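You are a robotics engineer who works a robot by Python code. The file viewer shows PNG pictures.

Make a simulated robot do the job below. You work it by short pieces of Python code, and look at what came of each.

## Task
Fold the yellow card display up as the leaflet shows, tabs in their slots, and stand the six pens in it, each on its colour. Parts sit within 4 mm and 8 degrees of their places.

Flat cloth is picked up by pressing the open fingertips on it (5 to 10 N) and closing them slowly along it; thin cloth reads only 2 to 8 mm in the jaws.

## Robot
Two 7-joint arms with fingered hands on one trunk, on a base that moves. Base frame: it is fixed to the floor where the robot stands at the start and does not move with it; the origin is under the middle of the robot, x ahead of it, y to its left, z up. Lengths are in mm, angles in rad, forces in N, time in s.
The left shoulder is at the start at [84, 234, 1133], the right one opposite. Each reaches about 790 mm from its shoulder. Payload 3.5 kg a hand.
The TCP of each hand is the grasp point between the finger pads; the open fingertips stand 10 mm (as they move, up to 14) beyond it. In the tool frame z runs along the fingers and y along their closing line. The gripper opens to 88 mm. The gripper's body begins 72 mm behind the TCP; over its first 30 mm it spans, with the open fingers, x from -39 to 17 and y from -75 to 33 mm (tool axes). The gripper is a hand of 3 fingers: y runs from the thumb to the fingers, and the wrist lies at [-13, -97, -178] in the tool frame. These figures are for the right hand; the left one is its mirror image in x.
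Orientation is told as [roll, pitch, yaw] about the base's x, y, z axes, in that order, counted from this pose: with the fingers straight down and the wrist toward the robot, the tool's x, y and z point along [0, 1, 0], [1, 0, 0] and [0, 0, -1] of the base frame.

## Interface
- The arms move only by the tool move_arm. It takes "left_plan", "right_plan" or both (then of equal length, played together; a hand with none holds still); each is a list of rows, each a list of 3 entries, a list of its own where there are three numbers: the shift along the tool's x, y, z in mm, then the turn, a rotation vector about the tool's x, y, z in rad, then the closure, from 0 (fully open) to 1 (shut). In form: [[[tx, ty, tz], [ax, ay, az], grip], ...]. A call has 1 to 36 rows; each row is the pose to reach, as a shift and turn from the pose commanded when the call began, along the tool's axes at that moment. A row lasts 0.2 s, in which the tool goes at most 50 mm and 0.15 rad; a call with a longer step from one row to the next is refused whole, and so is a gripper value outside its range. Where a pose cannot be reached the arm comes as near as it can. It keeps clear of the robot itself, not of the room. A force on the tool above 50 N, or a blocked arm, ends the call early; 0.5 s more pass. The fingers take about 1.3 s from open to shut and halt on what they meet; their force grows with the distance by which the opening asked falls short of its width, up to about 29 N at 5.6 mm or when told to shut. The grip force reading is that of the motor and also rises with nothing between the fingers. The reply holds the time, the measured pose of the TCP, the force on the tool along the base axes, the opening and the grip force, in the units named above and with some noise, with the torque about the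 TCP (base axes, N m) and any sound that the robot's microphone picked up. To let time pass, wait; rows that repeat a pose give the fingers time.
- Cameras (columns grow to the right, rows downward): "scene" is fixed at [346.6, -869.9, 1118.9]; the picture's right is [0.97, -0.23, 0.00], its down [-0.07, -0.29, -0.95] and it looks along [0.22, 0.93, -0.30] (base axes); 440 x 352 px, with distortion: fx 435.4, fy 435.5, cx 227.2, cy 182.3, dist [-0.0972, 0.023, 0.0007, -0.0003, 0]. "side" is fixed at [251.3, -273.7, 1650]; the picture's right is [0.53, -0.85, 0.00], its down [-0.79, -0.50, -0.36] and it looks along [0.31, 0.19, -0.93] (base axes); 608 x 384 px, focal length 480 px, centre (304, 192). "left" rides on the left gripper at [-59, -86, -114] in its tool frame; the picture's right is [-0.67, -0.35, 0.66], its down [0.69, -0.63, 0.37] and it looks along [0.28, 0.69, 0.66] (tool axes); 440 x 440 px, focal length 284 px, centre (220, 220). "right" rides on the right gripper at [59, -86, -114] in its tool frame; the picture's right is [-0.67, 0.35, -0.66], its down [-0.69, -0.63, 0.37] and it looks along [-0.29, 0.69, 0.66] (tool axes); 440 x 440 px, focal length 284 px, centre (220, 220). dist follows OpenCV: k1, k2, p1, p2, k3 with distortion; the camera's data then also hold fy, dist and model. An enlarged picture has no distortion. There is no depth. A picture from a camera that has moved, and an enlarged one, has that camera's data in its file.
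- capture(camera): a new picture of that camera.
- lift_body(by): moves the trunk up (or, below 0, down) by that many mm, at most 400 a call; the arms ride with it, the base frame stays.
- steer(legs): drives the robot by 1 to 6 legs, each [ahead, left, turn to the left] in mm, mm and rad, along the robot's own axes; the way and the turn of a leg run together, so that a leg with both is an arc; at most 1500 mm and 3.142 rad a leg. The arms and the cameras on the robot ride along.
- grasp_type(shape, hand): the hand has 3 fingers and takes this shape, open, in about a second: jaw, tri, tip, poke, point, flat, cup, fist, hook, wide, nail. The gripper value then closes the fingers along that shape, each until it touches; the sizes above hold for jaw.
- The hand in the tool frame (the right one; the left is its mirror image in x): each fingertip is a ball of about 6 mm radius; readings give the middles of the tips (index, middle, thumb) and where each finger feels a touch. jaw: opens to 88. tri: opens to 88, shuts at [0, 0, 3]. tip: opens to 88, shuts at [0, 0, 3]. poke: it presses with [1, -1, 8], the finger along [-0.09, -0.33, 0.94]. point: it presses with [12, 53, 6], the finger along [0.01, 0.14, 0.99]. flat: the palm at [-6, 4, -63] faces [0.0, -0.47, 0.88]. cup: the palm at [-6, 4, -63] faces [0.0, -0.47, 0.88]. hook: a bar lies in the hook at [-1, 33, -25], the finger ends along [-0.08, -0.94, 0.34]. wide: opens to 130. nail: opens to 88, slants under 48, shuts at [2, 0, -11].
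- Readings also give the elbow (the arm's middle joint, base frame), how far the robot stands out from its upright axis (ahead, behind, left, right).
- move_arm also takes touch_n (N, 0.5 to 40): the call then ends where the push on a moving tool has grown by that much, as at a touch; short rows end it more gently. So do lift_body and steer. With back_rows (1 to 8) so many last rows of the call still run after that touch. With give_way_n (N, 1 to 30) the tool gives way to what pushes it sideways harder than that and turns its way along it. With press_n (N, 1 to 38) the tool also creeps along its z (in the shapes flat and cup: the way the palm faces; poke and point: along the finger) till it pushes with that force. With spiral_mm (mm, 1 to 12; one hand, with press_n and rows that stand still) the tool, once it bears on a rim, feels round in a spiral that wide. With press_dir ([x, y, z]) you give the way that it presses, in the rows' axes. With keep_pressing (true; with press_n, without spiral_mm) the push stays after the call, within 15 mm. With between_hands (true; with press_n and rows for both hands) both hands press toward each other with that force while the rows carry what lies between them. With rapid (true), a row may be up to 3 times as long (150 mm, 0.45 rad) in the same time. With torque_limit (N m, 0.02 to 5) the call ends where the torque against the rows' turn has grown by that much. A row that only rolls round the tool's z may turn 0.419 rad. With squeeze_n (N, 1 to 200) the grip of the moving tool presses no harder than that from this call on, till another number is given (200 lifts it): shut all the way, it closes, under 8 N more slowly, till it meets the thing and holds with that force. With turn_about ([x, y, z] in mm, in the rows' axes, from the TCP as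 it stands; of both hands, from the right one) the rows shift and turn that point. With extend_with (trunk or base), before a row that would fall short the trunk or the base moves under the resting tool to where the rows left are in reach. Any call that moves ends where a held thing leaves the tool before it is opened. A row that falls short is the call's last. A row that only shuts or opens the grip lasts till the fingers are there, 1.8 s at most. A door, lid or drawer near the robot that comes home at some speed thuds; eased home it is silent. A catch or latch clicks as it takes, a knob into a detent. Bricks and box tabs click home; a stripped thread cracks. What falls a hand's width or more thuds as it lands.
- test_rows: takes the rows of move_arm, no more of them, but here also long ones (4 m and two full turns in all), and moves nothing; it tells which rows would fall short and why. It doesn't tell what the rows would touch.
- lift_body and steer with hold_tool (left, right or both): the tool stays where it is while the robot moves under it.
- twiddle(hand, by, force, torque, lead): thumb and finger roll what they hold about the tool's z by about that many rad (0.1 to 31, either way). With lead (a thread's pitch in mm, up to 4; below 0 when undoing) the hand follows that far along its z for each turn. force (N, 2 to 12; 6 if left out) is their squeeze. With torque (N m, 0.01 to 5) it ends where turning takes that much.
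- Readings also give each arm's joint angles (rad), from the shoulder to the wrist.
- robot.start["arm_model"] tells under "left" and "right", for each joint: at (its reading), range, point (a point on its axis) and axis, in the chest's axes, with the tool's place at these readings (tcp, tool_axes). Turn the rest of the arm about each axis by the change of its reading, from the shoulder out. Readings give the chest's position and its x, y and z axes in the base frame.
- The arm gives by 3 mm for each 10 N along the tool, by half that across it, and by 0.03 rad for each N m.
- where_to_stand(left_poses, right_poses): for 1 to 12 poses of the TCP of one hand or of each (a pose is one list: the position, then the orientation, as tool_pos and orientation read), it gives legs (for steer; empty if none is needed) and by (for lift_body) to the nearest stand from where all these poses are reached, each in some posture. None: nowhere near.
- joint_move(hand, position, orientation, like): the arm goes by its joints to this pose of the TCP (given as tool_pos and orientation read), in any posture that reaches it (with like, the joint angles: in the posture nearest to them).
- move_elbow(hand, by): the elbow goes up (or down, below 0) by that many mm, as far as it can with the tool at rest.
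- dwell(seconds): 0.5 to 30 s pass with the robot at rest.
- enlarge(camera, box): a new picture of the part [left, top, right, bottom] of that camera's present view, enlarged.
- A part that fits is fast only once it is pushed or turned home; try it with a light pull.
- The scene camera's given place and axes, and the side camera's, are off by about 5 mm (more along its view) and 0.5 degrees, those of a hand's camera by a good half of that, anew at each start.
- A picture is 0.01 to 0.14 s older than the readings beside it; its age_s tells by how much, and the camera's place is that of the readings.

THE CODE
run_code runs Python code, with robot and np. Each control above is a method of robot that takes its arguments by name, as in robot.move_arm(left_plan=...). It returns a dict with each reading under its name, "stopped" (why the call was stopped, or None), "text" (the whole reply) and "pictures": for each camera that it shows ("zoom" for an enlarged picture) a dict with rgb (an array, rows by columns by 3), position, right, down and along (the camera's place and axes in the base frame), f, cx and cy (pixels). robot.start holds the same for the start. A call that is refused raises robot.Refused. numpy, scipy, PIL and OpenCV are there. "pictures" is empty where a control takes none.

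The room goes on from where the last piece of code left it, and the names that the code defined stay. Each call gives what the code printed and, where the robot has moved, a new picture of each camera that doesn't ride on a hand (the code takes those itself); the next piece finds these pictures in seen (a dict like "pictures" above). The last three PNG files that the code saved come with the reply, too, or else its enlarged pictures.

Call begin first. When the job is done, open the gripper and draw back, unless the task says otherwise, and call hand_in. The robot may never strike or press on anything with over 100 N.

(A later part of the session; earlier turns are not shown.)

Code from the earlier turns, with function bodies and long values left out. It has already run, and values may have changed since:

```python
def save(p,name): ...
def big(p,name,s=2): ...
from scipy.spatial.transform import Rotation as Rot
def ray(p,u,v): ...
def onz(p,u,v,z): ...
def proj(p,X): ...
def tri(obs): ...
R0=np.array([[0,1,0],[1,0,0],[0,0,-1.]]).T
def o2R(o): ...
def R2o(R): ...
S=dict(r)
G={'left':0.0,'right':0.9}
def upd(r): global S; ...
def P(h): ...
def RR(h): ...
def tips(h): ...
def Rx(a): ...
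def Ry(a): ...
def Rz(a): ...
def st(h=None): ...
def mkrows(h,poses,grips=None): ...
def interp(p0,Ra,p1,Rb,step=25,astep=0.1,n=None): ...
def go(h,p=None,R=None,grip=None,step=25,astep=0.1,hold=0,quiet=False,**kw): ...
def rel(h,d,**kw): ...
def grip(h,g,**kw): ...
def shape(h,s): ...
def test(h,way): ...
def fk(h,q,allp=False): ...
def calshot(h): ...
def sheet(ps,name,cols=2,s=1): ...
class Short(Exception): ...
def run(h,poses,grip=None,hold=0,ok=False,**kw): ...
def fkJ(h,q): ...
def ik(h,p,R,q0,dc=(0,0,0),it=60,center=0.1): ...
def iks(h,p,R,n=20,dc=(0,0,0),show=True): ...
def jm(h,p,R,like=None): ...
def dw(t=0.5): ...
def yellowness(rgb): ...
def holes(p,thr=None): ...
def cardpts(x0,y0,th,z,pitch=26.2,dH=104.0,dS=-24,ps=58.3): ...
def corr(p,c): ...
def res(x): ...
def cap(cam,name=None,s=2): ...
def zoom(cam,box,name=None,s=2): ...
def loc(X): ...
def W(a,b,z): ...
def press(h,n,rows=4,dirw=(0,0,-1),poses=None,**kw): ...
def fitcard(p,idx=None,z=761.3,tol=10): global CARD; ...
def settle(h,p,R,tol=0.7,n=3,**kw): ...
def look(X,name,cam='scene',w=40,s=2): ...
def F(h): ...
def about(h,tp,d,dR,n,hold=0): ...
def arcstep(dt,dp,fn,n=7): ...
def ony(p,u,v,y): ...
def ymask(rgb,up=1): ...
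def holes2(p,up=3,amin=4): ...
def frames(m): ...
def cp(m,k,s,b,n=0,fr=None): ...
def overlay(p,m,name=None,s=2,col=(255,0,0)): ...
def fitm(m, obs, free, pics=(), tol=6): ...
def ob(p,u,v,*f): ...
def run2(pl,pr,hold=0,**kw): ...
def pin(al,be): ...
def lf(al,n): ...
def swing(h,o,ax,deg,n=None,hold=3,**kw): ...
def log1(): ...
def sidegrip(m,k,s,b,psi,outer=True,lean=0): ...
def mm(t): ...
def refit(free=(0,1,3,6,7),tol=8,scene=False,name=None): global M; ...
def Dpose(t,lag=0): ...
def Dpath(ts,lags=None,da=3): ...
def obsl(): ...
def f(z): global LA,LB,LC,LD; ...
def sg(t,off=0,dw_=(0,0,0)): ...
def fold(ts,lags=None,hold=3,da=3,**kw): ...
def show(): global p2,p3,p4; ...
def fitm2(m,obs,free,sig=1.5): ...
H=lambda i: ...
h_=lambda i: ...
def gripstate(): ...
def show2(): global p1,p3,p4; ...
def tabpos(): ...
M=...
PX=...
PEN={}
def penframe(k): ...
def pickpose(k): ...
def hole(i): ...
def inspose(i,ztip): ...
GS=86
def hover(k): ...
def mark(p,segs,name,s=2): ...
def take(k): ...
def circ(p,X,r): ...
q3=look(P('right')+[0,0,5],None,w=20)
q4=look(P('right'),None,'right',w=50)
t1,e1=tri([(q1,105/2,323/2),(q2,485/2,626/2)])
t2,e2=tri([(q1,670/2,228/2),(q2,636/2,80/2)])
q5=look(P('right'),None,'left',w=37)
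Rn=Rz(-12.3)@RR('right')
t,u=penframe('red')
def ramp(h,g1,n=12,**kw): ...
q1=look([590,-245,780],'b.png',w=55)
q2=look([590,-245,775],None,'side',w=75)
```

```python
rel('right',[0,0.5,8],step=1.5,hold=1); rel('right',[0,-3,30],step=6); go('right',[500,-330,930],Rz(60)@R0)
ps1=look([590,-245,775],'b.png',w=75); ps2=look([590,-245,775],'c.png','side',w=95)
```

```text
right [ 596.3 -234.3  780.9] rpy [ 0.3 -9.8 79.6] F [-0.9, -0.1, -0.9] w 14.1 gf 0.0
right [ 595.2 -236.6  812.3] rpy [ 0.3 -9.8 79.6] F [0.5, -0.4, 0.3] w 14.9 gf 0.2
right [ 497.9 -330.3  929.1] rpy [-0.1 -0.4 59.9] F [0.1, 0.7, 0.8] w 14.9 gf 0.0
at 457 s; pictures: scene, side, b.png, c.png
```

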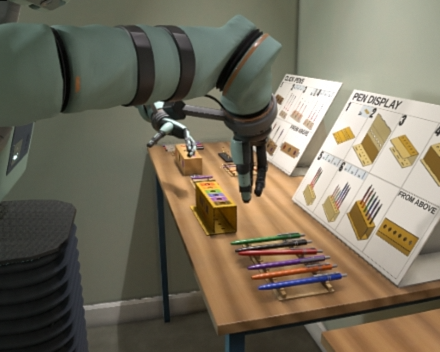

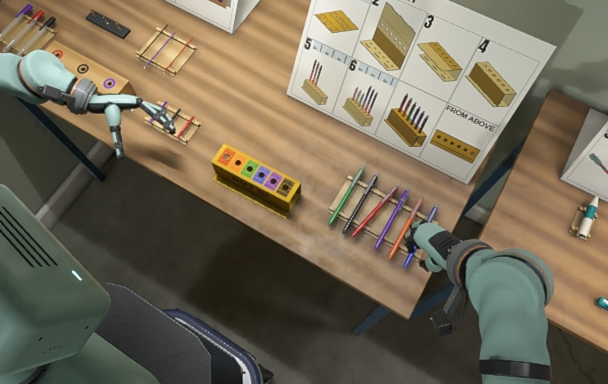

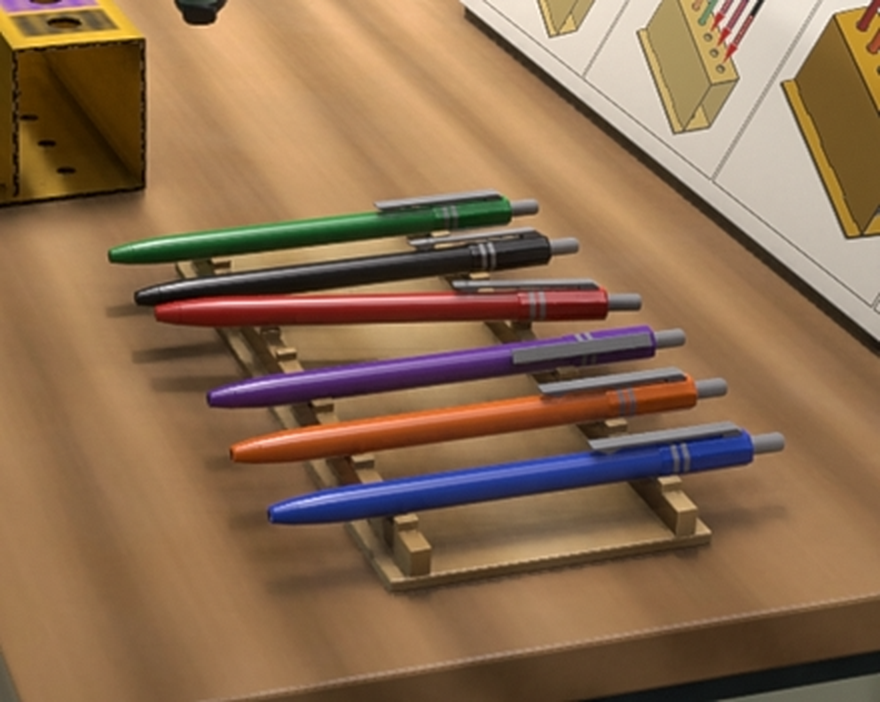

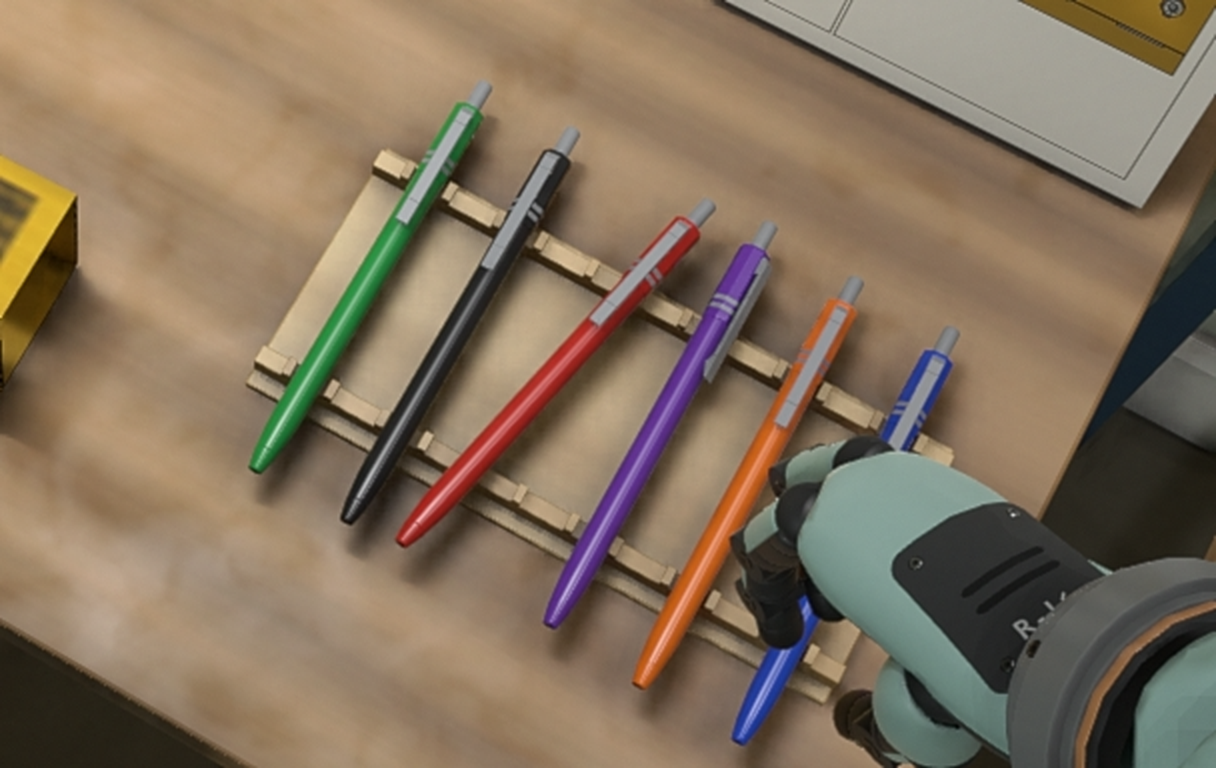

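```python
PX.update({'red':((156,311),(641,301),(401,543),(710,204)),'black':((136,297),(579,245),(346,519),(573,130)),'purple':((209,398),(685,337),(550,625),(770,225))})
for k in ('red','black','purple'):
    a,b,c,d=PX[k]; t,e1=tri([(ps1,a[0]/2,a[1]/2),(ps2,c[0]/2,c[1]/2)]); e,e2=tri([(ps1,b[0]/2,b[1]/2),(ps2,d[0]/2,d[1]/2)]); PEN[k]=(t,e)
    print(k,t,e,e1,e2,'L %.1f yaw %.1f'%(np.linalg.norm(e-t),np.degrees(np.arctan2(e[1]-t[1],e[0]-t[0]))))
DZ=4.3; LAM=0
def penframe(k):
    t,e=PEN[k]; u=(e-t)/np.linalg.norm(e-t); return t.copy(),u
def pickpose(k,lam=None):
    t,u=penframe(k); R=Rz(np.degrees(np.arctan2(u[1],u[0])))@Ry(-np.degrees(np.arcsin(u[2])))@Rx(LAM if lam is None else lam)@Rz(90)@R0
    return t+u*GS-R@np.array([0,-0.5,DZ]),R
G['right']=0.83
p,R=pickpose('red'); print(p)
go('right',p+[0,0,60],R,quiet=True); settle('right',p+[0,0,18],R,step=10)
t,u=penframe('red'); pr_=cap('right'); mark(pr_,[[t,t+u*146]],'a.png')
settle('right',p,R,step=3); print(S['right_fingertips'])
for g in (0.87,0.905,0.94):
    ramp('right',g,5,squeeze_n=10); print(S['right_fingertips'])
q4=look(P('right'),'b.png','right',w=70); q3=look(P('right')+[0,0,5],'c.png',w=40)
```

```text
red [ 512.58 -217.49  780.51] [ 656.76 -243.37  779.53] [0.0, 0.0] [0.3, 0.3] L 146.5 yaw -10.2
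black [ 511.07 -199.83  776.89] [ 657.65 -195.6   776.1 ] [0.3, 0.3] [0.4, 0.4] L 146.7 yaw 1.7
purple [ 515.42 -266.4   776.99] [ 662.16 -262.13  776.16] [0.0, 0.0] [0.5, 0.5] L 146.8 yaw 1.7
[ 597.34 -232.2   784.24]
right [ 594.9 -232.9  803.4] rpy [ 0.2 -0.1 79.7] F [-0.29, -0.36, 0.28] w 14.9 gf 0.0
right [ 596.6 -232.1  784. ] rpy [ 0.2  0.  79.8] F [0.34, -0.21, 0.42] w 14.9 gf 0.0
[[4.9, 12.5, 3.0], [-8.9, 12.9, 2.8], [0.2, -14.5, 3.0]]
right [ 596.6 -232.1  784. ] rpy [ 0.2  0.  79.8] F [-0.09, 0.01, 0.18] w 12.1 gf 0.0
[[4.7, 12.3, 3.5], [-9.1, 11.7, 3.3], [0.5, -13.5, 2.6]]
right [ 596.6 -232.1  784. ] rpy [ 0.2  0.  79.8] F [-0.14, 0.08, 0.17] w 9.3 gf 0.1
[[4.3, 11.1, 3.3], [-8.4, 11.0, 2.3], [-0.1, -10.8, 2.9]]
right [ 596.6 -231.9  784.2] rpy [ 0.2  0.  79.8] F [0.24, 0.1, 0.19] w 4.9 gf 0.1
   ! ['right_touch: [[4.8, 4.0, 3.6], [-9.3, 4.7, 4.2], [-0.1, -4.9, 2.9]]']
[[5.1, 9.3, 3.9], [-8.8, 8.4, 3.9], [-0.1, -10.8, 2.9]]
at 472 s; pictures: scene, side, a.png, b.png, c.png
```

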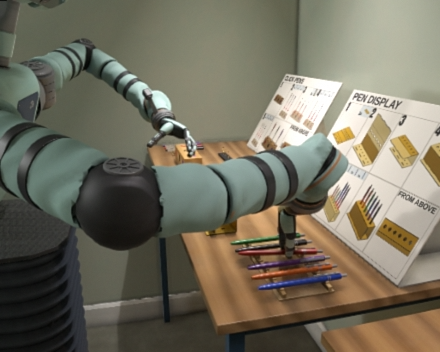

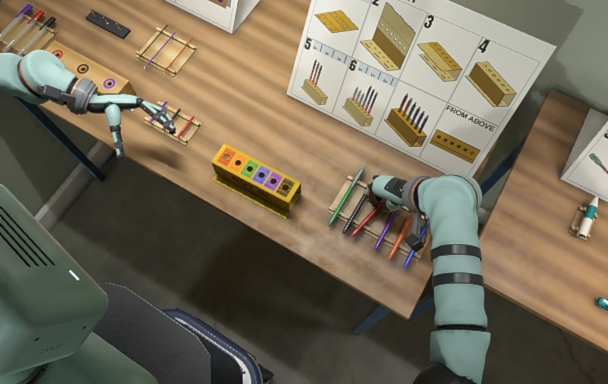

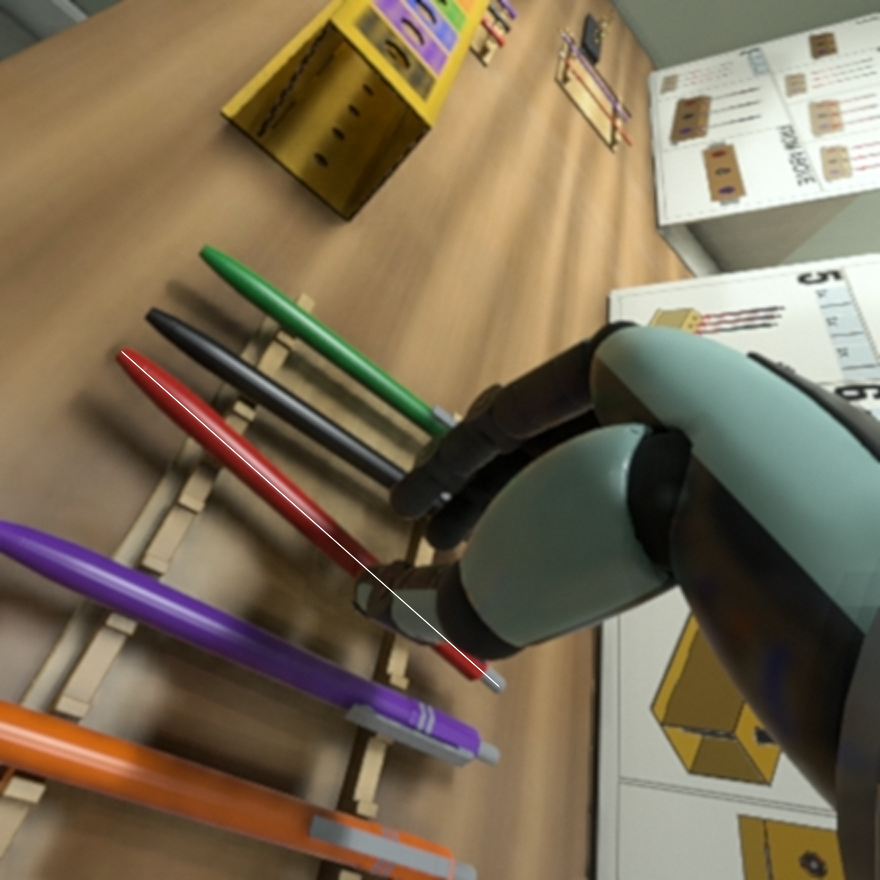

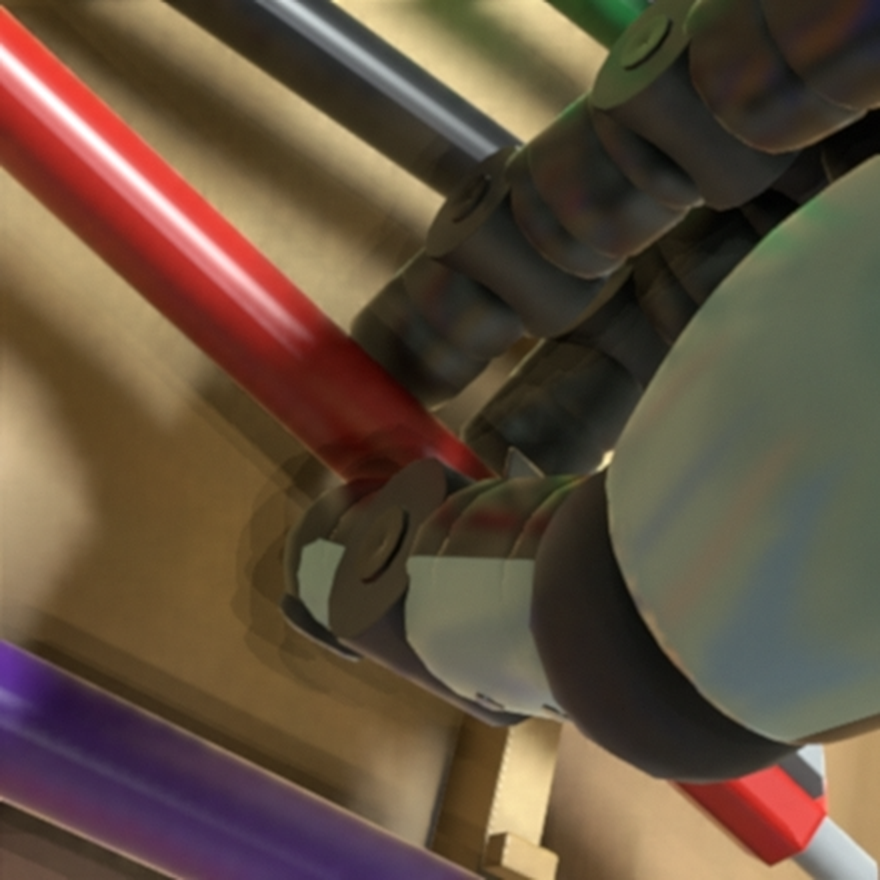

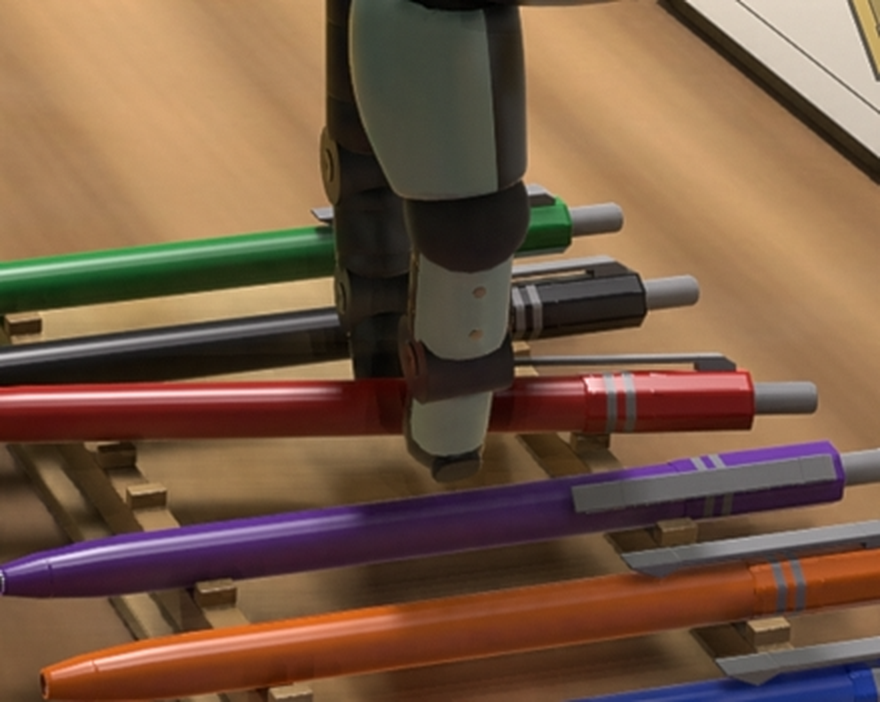

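```python
for g in (0.955,0.97):
    ramp('right',g,4,squeeze_n=7); print(S['right_fingertips'])
rel('right',[0,0,8],step=2,hold=2); print(S['right_fingertips'])
q4=look(P('right'),'b.png','right',w=70); q3=look(P('right')+[0,0,5],'c.png',w=55)
```

```text
right [ 596.6 -232.   784.2] rpy [ 0.2  0.  79.8] F [0.21, 0.13, 0.03] w 3.4 gf 0.0
   ! ['right_touch: [[4.7, 3.8, 3.9], [-8.5, 4.5, 4.1], [-0.4, -4.7, 4.2]]']
[[5.1, 9.3, 3.9], [-8.7, 9.0, 3.1], [0.0, -10.9, 3.3]]
right [ 596.6 -232.1  784.1] rpy [ 0.2  0.  79.8] F [0.07, 0.26, 0.44] w 3.7 gf 7.2
   ! ['right_touch: [[5.1, 4.7, 4.6], [-8.4, 4.2, 3.1], [-0.5, -5.0, 3.2]]']
[[4.3, 8.4, 3.5], [-8.7, 9.0, 3.1], [0.1, -9.1, 2.9]]
right [ 598.9 -231.8  790.2] rpy [ 0.3  0.  79.9] F [-0.19, 0.17, -0.25] w 4.1 gf 5.7
   ! ['right_touch: [[4.4, 5.0, 4.4], [-9.0, 3.7, 4.6], [0.1, -4.6, 3.7]]']
[[4.6, 8.4, 3.9], [-8.1, 8.7, 3.1], [0.1, -9.4, 3.2]]
at 476 s; pictures: scene, side, b.png, c.png
```

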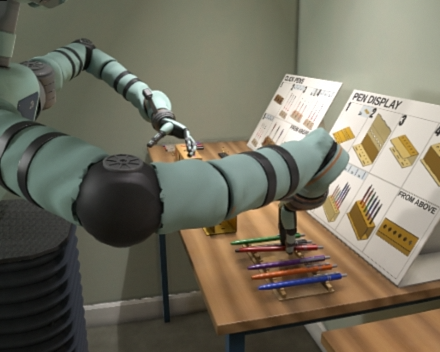

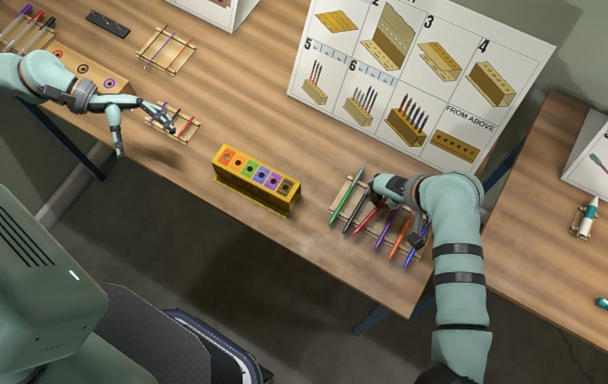

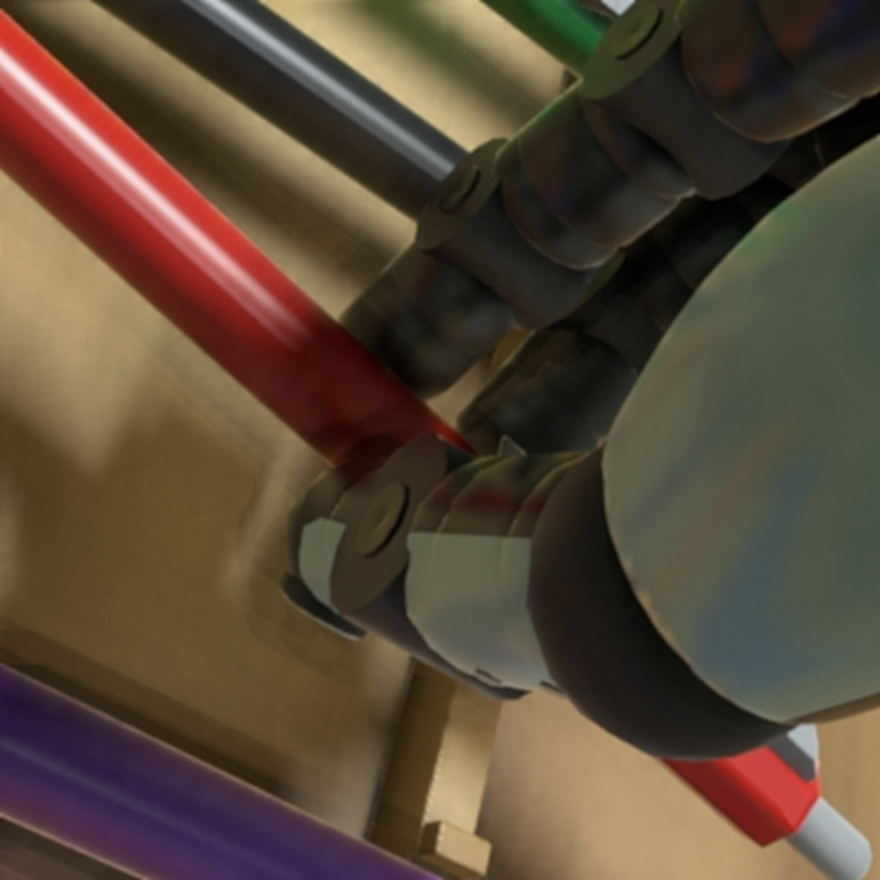

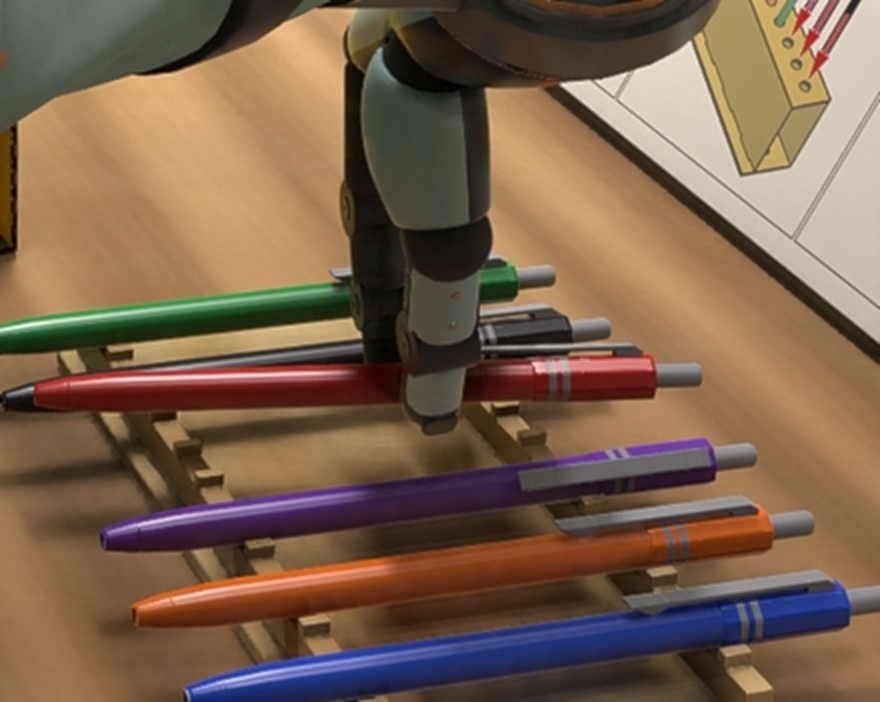

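```python
def inspose(i,ztip,yaw=0):
    R=Rz(M[3]+yaw)@Ry(-90)@Rz(90)@R0; a,b=hole(i); c=(a+b)/2; c[2]=ztip+GS
    return c-R@np.array([0,0,4.0]),R
def carry(i,yaw=0):
    rel('right',[0,0,60],step=10,quiet=True)
    p,R=inspose(i,840,yaw)
    go('right',[565,-200,915],Rz(yaw/2)@Ry(-40)@Rz(90)@R0,step=20,astep=0.08,quiet=True)
    go('right',[p[0],-150,935],R,step=20,astep=0.08,quiet=True)
    go('right',p+[0,0,5],R,step=20,quiet=True); settle('right',p,R,step=5)
carry(1)
c=P('right')+RR('right')@[40,0,4]
q1=look(c,'a.png',w=55); q2=look(c,'b.png','left',w=110); q3=look(c,'c.png','side',w=70)
```

```text
right [507.3  63.1 927. ] rpy [-90.4  -0.2  93.2] F [-0.08, 0.31, -0.42] w 3.9 gf 6.7
   ! ['right_touch: [[4.6, 4.3, 4.0], [-8.7, 4.4, 3.3], [0.4, -4.4, 3.9]]']
at 491 s; pictures: scene, side, a.png, b.png, c.png
```

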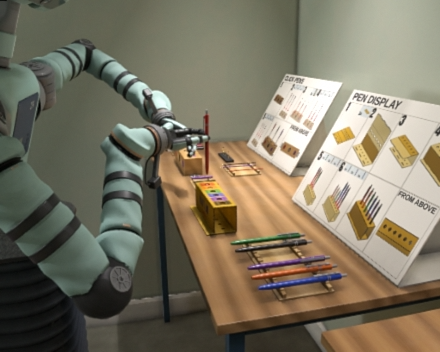

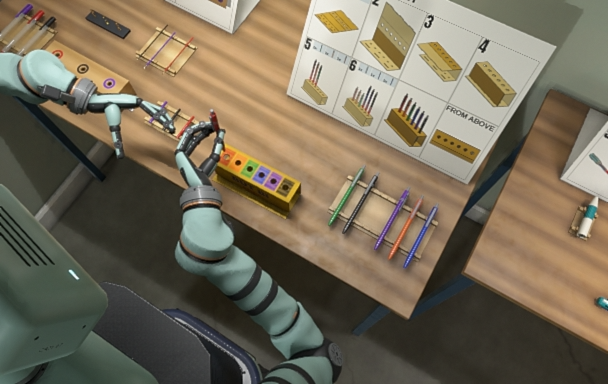

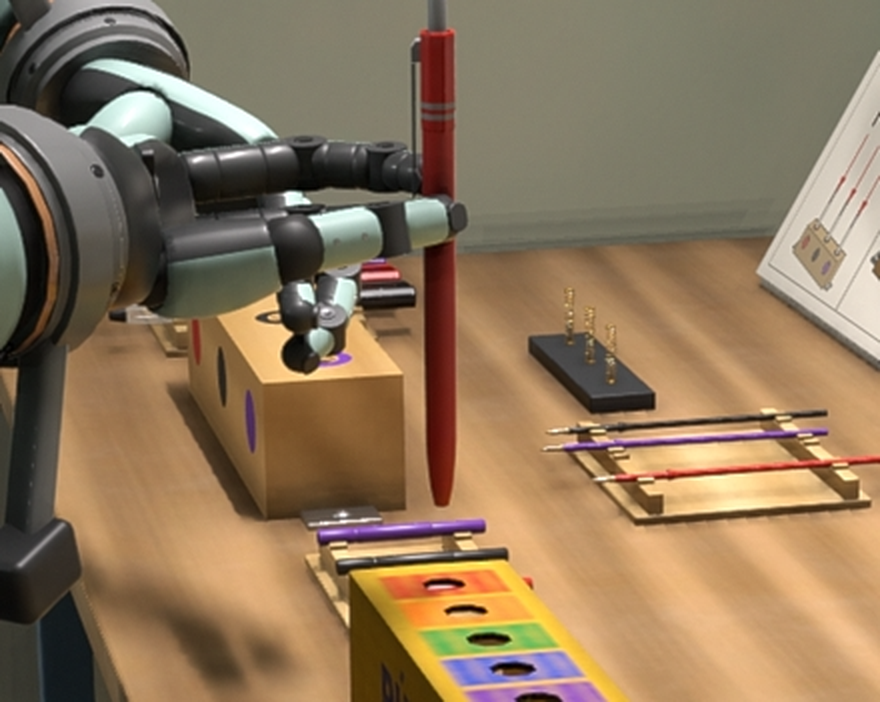

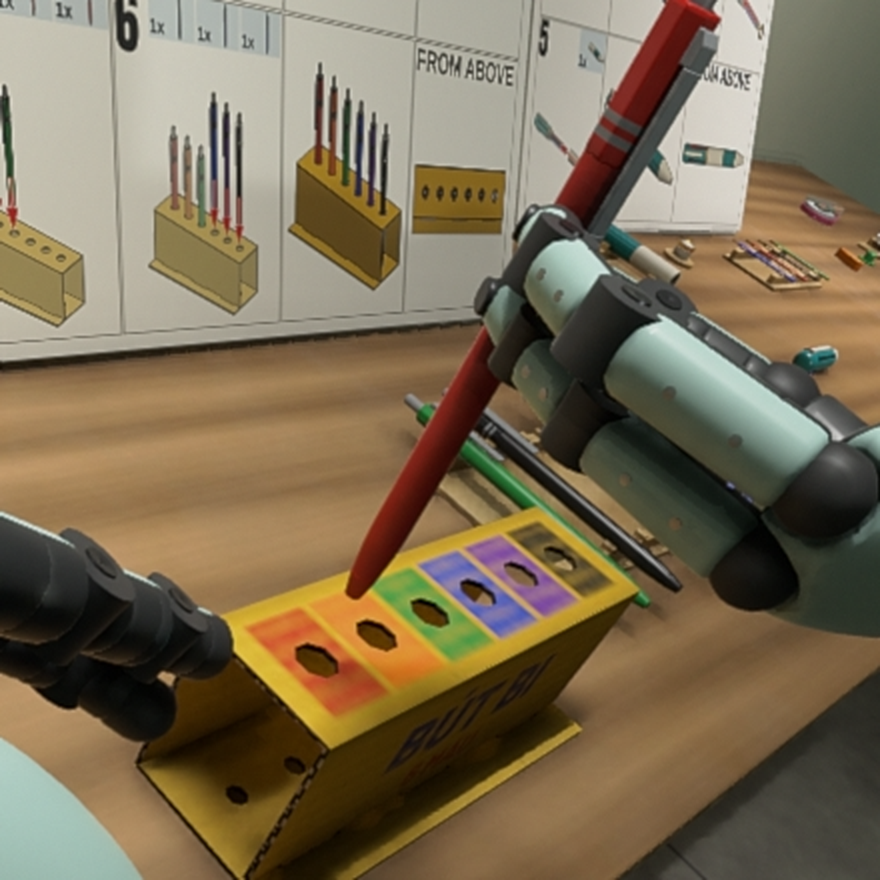

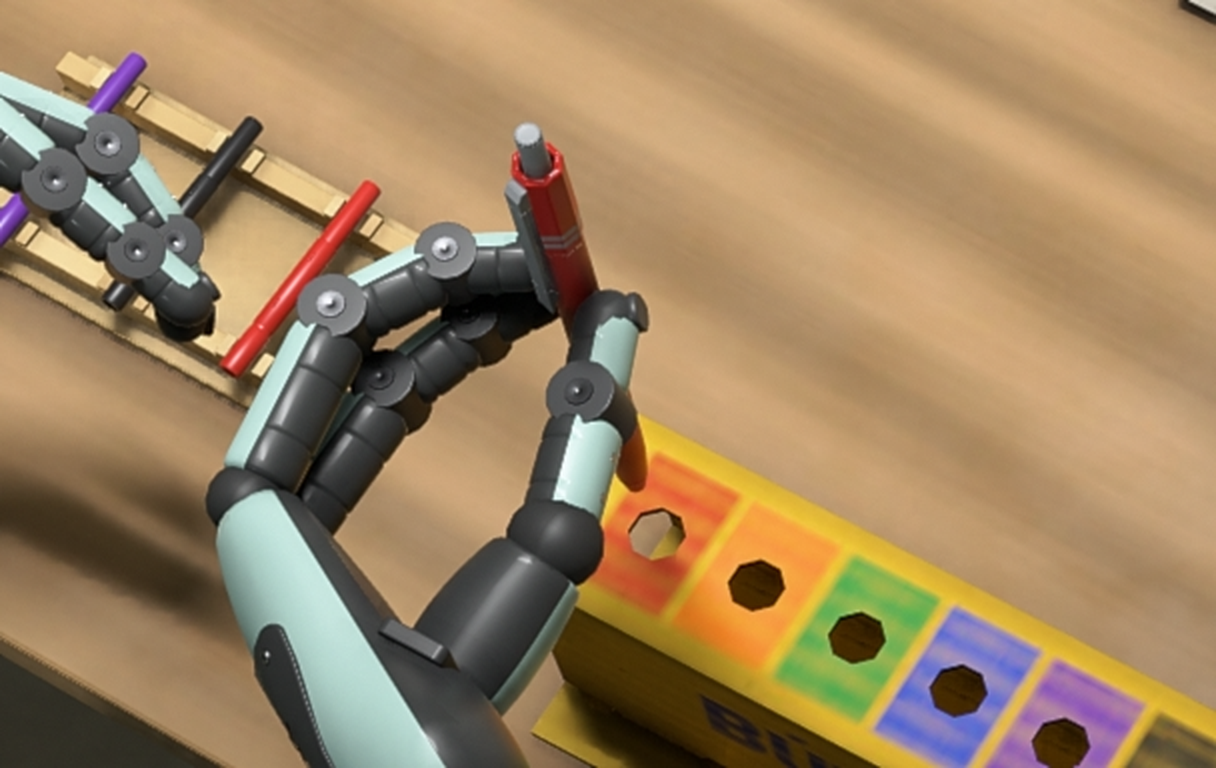

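```python
def tool(X): return RR('right').T@(np.array(X)-P('right'))
tp_,e1=tri([(q1,442/2,505/2),(q2,354/2,597/2),(q3,637/2,489/2)]); print(tp_,e1,tool(tp_))
tt,e2=tri([(q1,438/2,33/2),(q2,695/2,10/2),(q3,537/2,162/2)]); print(tt,e2,tool(tt))
print('hole',hole(1),tri([(q1,445/2,583/2),(q2,317/2,659/2),(q3,657/2,533/2)]))
cl,e3=tri([(q1,415/2,42/2),(q2,707/2,36/2),(q3,514/2,187/2)]); print('clip',cl-tt,e3)
zf=P('right')[2]+9+7
for n,(u,v) in dict(DIP=(446,249),PIP=(330,301),MCP=(238,497)).items(): print(n,tool(onz(q3,u/2,v/2,zf)))
print('thumb IP',tool(onz(q3,579/2,390/2,P('right')[2]+7)))
```

```text
[510.52  63.2  841.17] [0.6, 0.5, 0.8] [85.85 -0.42  2.69]
[511.73  61.39 977.02] [0.2, 0.2, 0.1] [-50.    -1.76   4.63]
hole (array([510.62,  62.18, 817.15]), array([511.01,  62.2 , 761.  ])) (array([511.13,  62.49, 818.23]), [0.3, 0.5, 0.5])
clip [-5.75  1.81 -2.33] [0.5, 0.5, 0.3]
DIP [-15.96  19.    -6.41]
PIP [-16.04  32.22 -26.81]
MCP [-16.34  23.86 -70.11]
thumb IP [ -7.17 -16.31 -16.5 ]
at 491 s; pictures: none, as the robot has not moved
```

```python
def align(a,b):
    a=a/np.linalg.norm(a); b=b/np.linalg.norm(b); v=np.cross(a,b); s=np.linalg.norm(v)
    return Rot.from_rotvec(v/max(s,1e-9)*np.arctan2(s,a@b)).as_matrix()
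PT_,PA_=tool(tp_),tool(tt)-tool(tp_)
def penpose(i,ztip,yaw,d=(0,0,0)):
    a,b=hole(i); ax=(a-b)/np.linalg.norm(a-b); ax=ax*0.5+np.array([0,0,0.5])
    R=Rz(M[3]+yaw)@Ry(-90)@Rz(90)@R0; R=align(R@PA_,ax)@R
    mid=(a+b)/2; tipw=mid+ax*(ztip-mid[2])/ax[2]+np.array(d)
    return tipw-R@PT_,R
YAW=20
p,R=penpose(1,835,YAW); go('right',p,R,step=5,astep=0.05,quiet=True)
p,R=penpose(1,824,YAW); settle('right',p,R,step=3,tol=0.5)
def viewpen(i,zt):
    global q1,q2,q3
    a,b=hole(i); c=a.copy(); c[2]=zt+25
    line=[[b-[0,0,2],b+(a-b)*2.8]]
    q1=look(c,None,w=42); mark(q1,line,'a.png'); q2=look(c,None,'left',w=85); mark(q2,line,'b.png')
viewpen(1,800)
```

```text
STOP stopped in row 1 (right hand): the held thing left the tool; the commanded pose is now the measured one
right [506.7  60.9 921.3] rpy [-91.1   0.6 112.9] F [-0.1, -0.5, 0.2] w 2.1 gf 0.1
   ! ['heard: thud', 'stopped in row 1 (right hand): the held thing left the tool; the commanded pose is now the measured one']
Traceback (most recent call last):
  File "code95", line 13, in <module>
    p,R=penpose(1,824,YAW); settle('right',p,R,step=3,tol=0.5)
                            ~~~~~~^^^^^^^^^^^^^^^^^^^^^^^^^^^^
  File "code20", line 6, in settle
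    go(h,p,R,quiet=True,**kw)
    ~~^^^^^^^^^^^^^^^^^^^^^^^
  File "code9", line 40, in go
    r=run(h,interp(P(h),RR(h),p,R,step,astep),grip,hold,**kw)
  File "code13", line 12, in run
    if not(ok or 'touch_n' in kw): st(h); raise Short(r['stopped'])
                                          ^^^^^^^^^^^^^^^^^^^^^^^^^
Short: stopped in row 1 (right hand): the held thing left the tool; the commanded pose is now the measured one
at 494 s; pictures: scene, side
```

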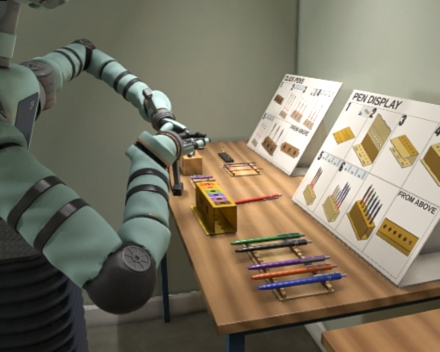

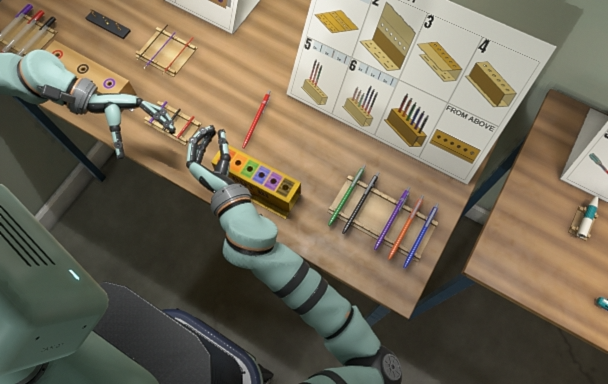

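```python
print(S['right_joint angles'],S['right_fingertips'])
go('right',[480,-100,950],Rz(20)@Ry(-70)@Rz(90)@R0)
go('right',[520,-200,950],Rz(0)@Ry(-20)@Rz(70)@R0)
q1=look([590,40,780],'a.png',w=60); q2=look([590,40,770],'b.png','side',w=90); q3=look([600,60,770],'c.png','left',w=110)
```

```text
[0.956, 0.654, -0.829, 2.229, 0.325, -0.625, -0.663] [[5.7, 7.4, 3.6], [-9.8, 6.6, 2.7], [0.2, -8.7, 2.3]]
right [ 477.8 -100.8  950.9] rpy [-69.9  -0.2 110. ] F [-0.4, -0.8, 0.1] w 2.1 gf 0.0
right [ 521.4 -199.5  948.9] rpy [-18.9  -6.9  71. ] F [0.9, 0.3, 0.0] w 2.1 gf 0.0
at 499 s; pictures: scene, side, a.png, b.png, c.png
```

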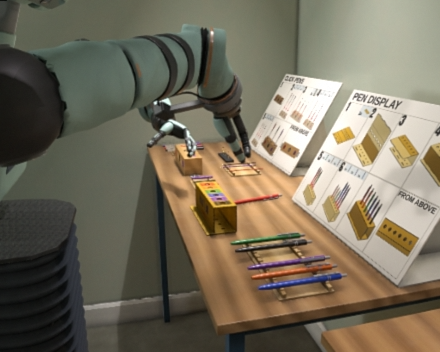

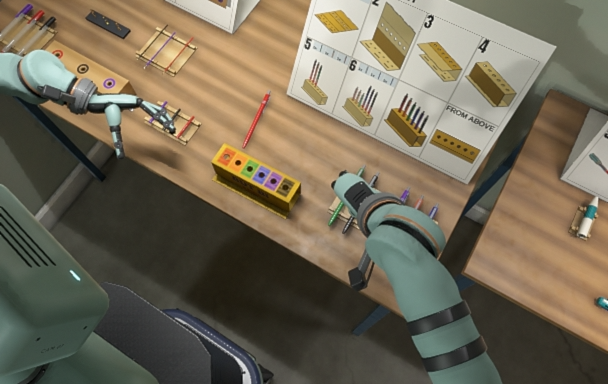

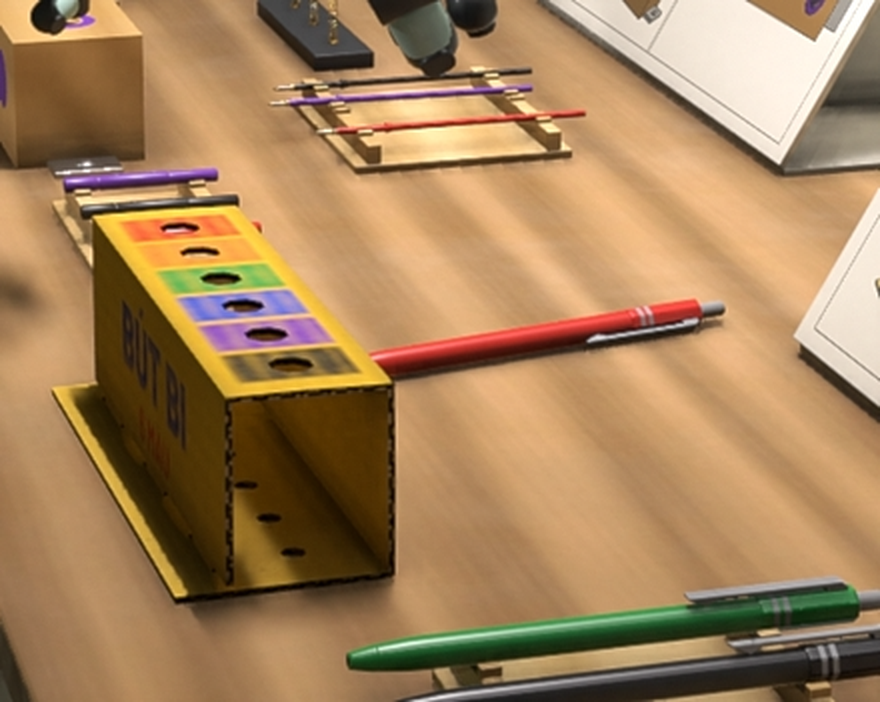

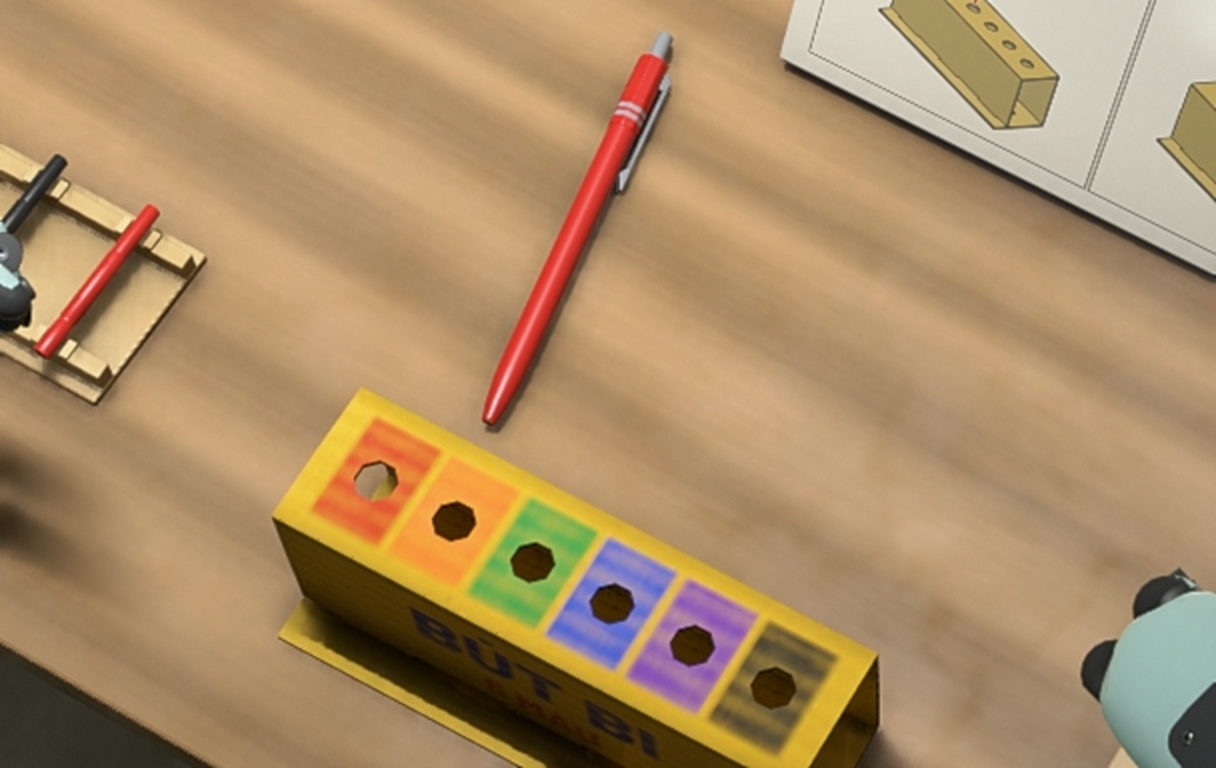

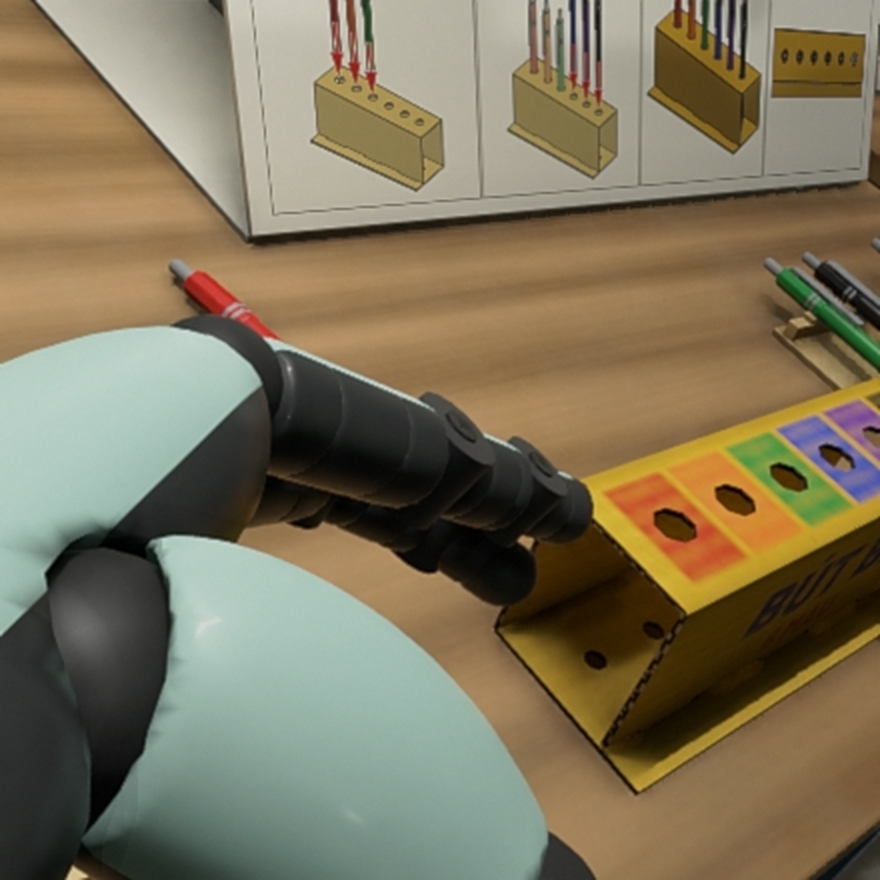

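```python
t=onz(q2,490/2,421/2,764.5); e=onz(q2,665/2,35/2,764.5); print(t,e,np.linalg.norm(e-t),tri([(q1,724/2,307/2),(q2,665/2,35/2),(q3,173/2,265/2)])); PEN['red']=(t,e)
u=(e-t)/np.linalg.norm(e-t); yw=np.degrees(np.arctan2(u[1],u[0]))
rel('left',[-10,25,10])
shape('right','nail'); grip('right',0.77); tn=np.array(S['right_fingertips']); print(tn)
Rn=Rz(yw+90)@R0; c=t+u*77; mid=(tn[0]+tn[2])/2; mid[2]=0
pn=np.array([c[0],c[1],0])-Rn@mid; print(pn,yw)
test('right',[([620,-50,900],Rn),(pn+[0,0,860],Rn),(pn+[0,0,757],Rn)])
```

```text
[562.21  66.13 764.5 ] [704.73  97.51 764.5 ] 145.92913407327845 (array([705.24,  97.25, 765.05]), [0.4, 0.7, 0.8])
left [430.1 200.  892.1] rpy [-64.4   7.8 -21.4] F [0.2, -0.5, -0.1] w 88.0 gf 0.0
right [ 522.1 -199.6  949. ] rpy [-19.1  -7.   71. ] F [0.0, -0.06, 0.09] w 21.4 gf 0.0
[[  2.3  16.2 -11.3]
 [ -8.4  -2.1 -40.3]
 [  2.7 -16.6 -11.3]]
[639.81  83.42   0.  ] 12.41449878947735
right hand would fall short: row 2, 3 (row 2: the arm is stretched; short by 8.0 mm and 0.0 rad; the last pose is in reach with the trunk moved by -100.0 mm; with extend_with the robot looks for a place from which the rows are in reach)
right fingertips at the last pose, as now bent (base frame): [[633.0, 98.0, 767.0], [647.0, 82.0, 796.0], [640.0, 66.0, 768.0]]
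at 503 s; pictures: scene, side
```

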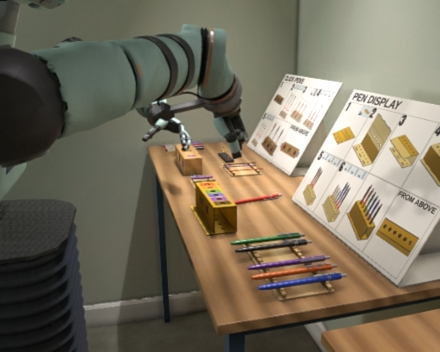

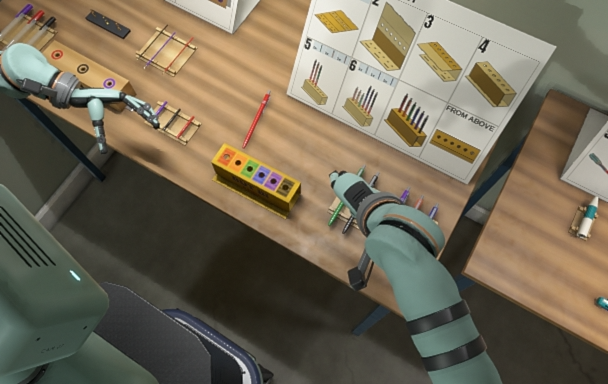

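```python
go('right',[500,-230,950],Rz(40)@Ry(-10)@R0)
go('left',[520,200,930],Rz(-50)@R0)
shape('left','nail'); grip('left',0.77); tn=np.array(S['left_fingertips']); print(tn)
Rn=Rz(yw-90)@R0; c=t+u*80; mid=(tn[0]+tn[2])/2; mid[2]=0
pn=np.array([c[0],c[1],0])-Rn@mid; print(pn)
Ri=Rz(3)@Ry(-90)@Rz(-90)@R0
test('left',[(pn+[0,0,860],Rn),(pn+[0,0,757],Rn),(pn+[0,0,880],Rn),([600,100,920],Ry(-45)@Rn),([521,62,925],Ri),([521,62,838],Ri)])
go('left',pn+[0,0,850],Rn,quiet=True); settle('left',pn+[0,0,775],Rn,step=10)
p4=cap('left'); mark(p4,[[t,e]],'a.png'); look(c+[0,0,10],'b.png',w=40)
```

```text
right [ 498.4 -230.4  950.2] rpy [-0.3 -9.9 40.2] F [0.5, 0.3, 0.2] w 21.1 gf 0.1
left [520.5 198.7 930.5] rpy [  0.2   0.2 -50.1] F [-0.7, -0.1, -0.1] w 88.0 gf 0.1
left [520.1 198.8 930.3] rpy [  0.1   0.2 -50.1] F [0.09, -0.24, -0.03] w 19.4 gf 0.1
[[ -1.8  16.1 -10.3]
 [  7.7  -2.9 -40.4]
 [ -1.2 -16.  -11.3]]
[641.8  83.7   0. ]
every row is in reach
left fingertips at the last pose, as now bent (base frame): [[513.0, 46.0, 835.0], [482.0, 63.0, 845.0], [511.0, 78.0, 836.0]]
left [641.8  85.1 775.3] rpy [  0.1  -0.2 -77.5] F [0.26, 0.14, -0.27] w 19.5 gf 0.1
at 518 s; pictures: scene, side, a.png, b.png
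```

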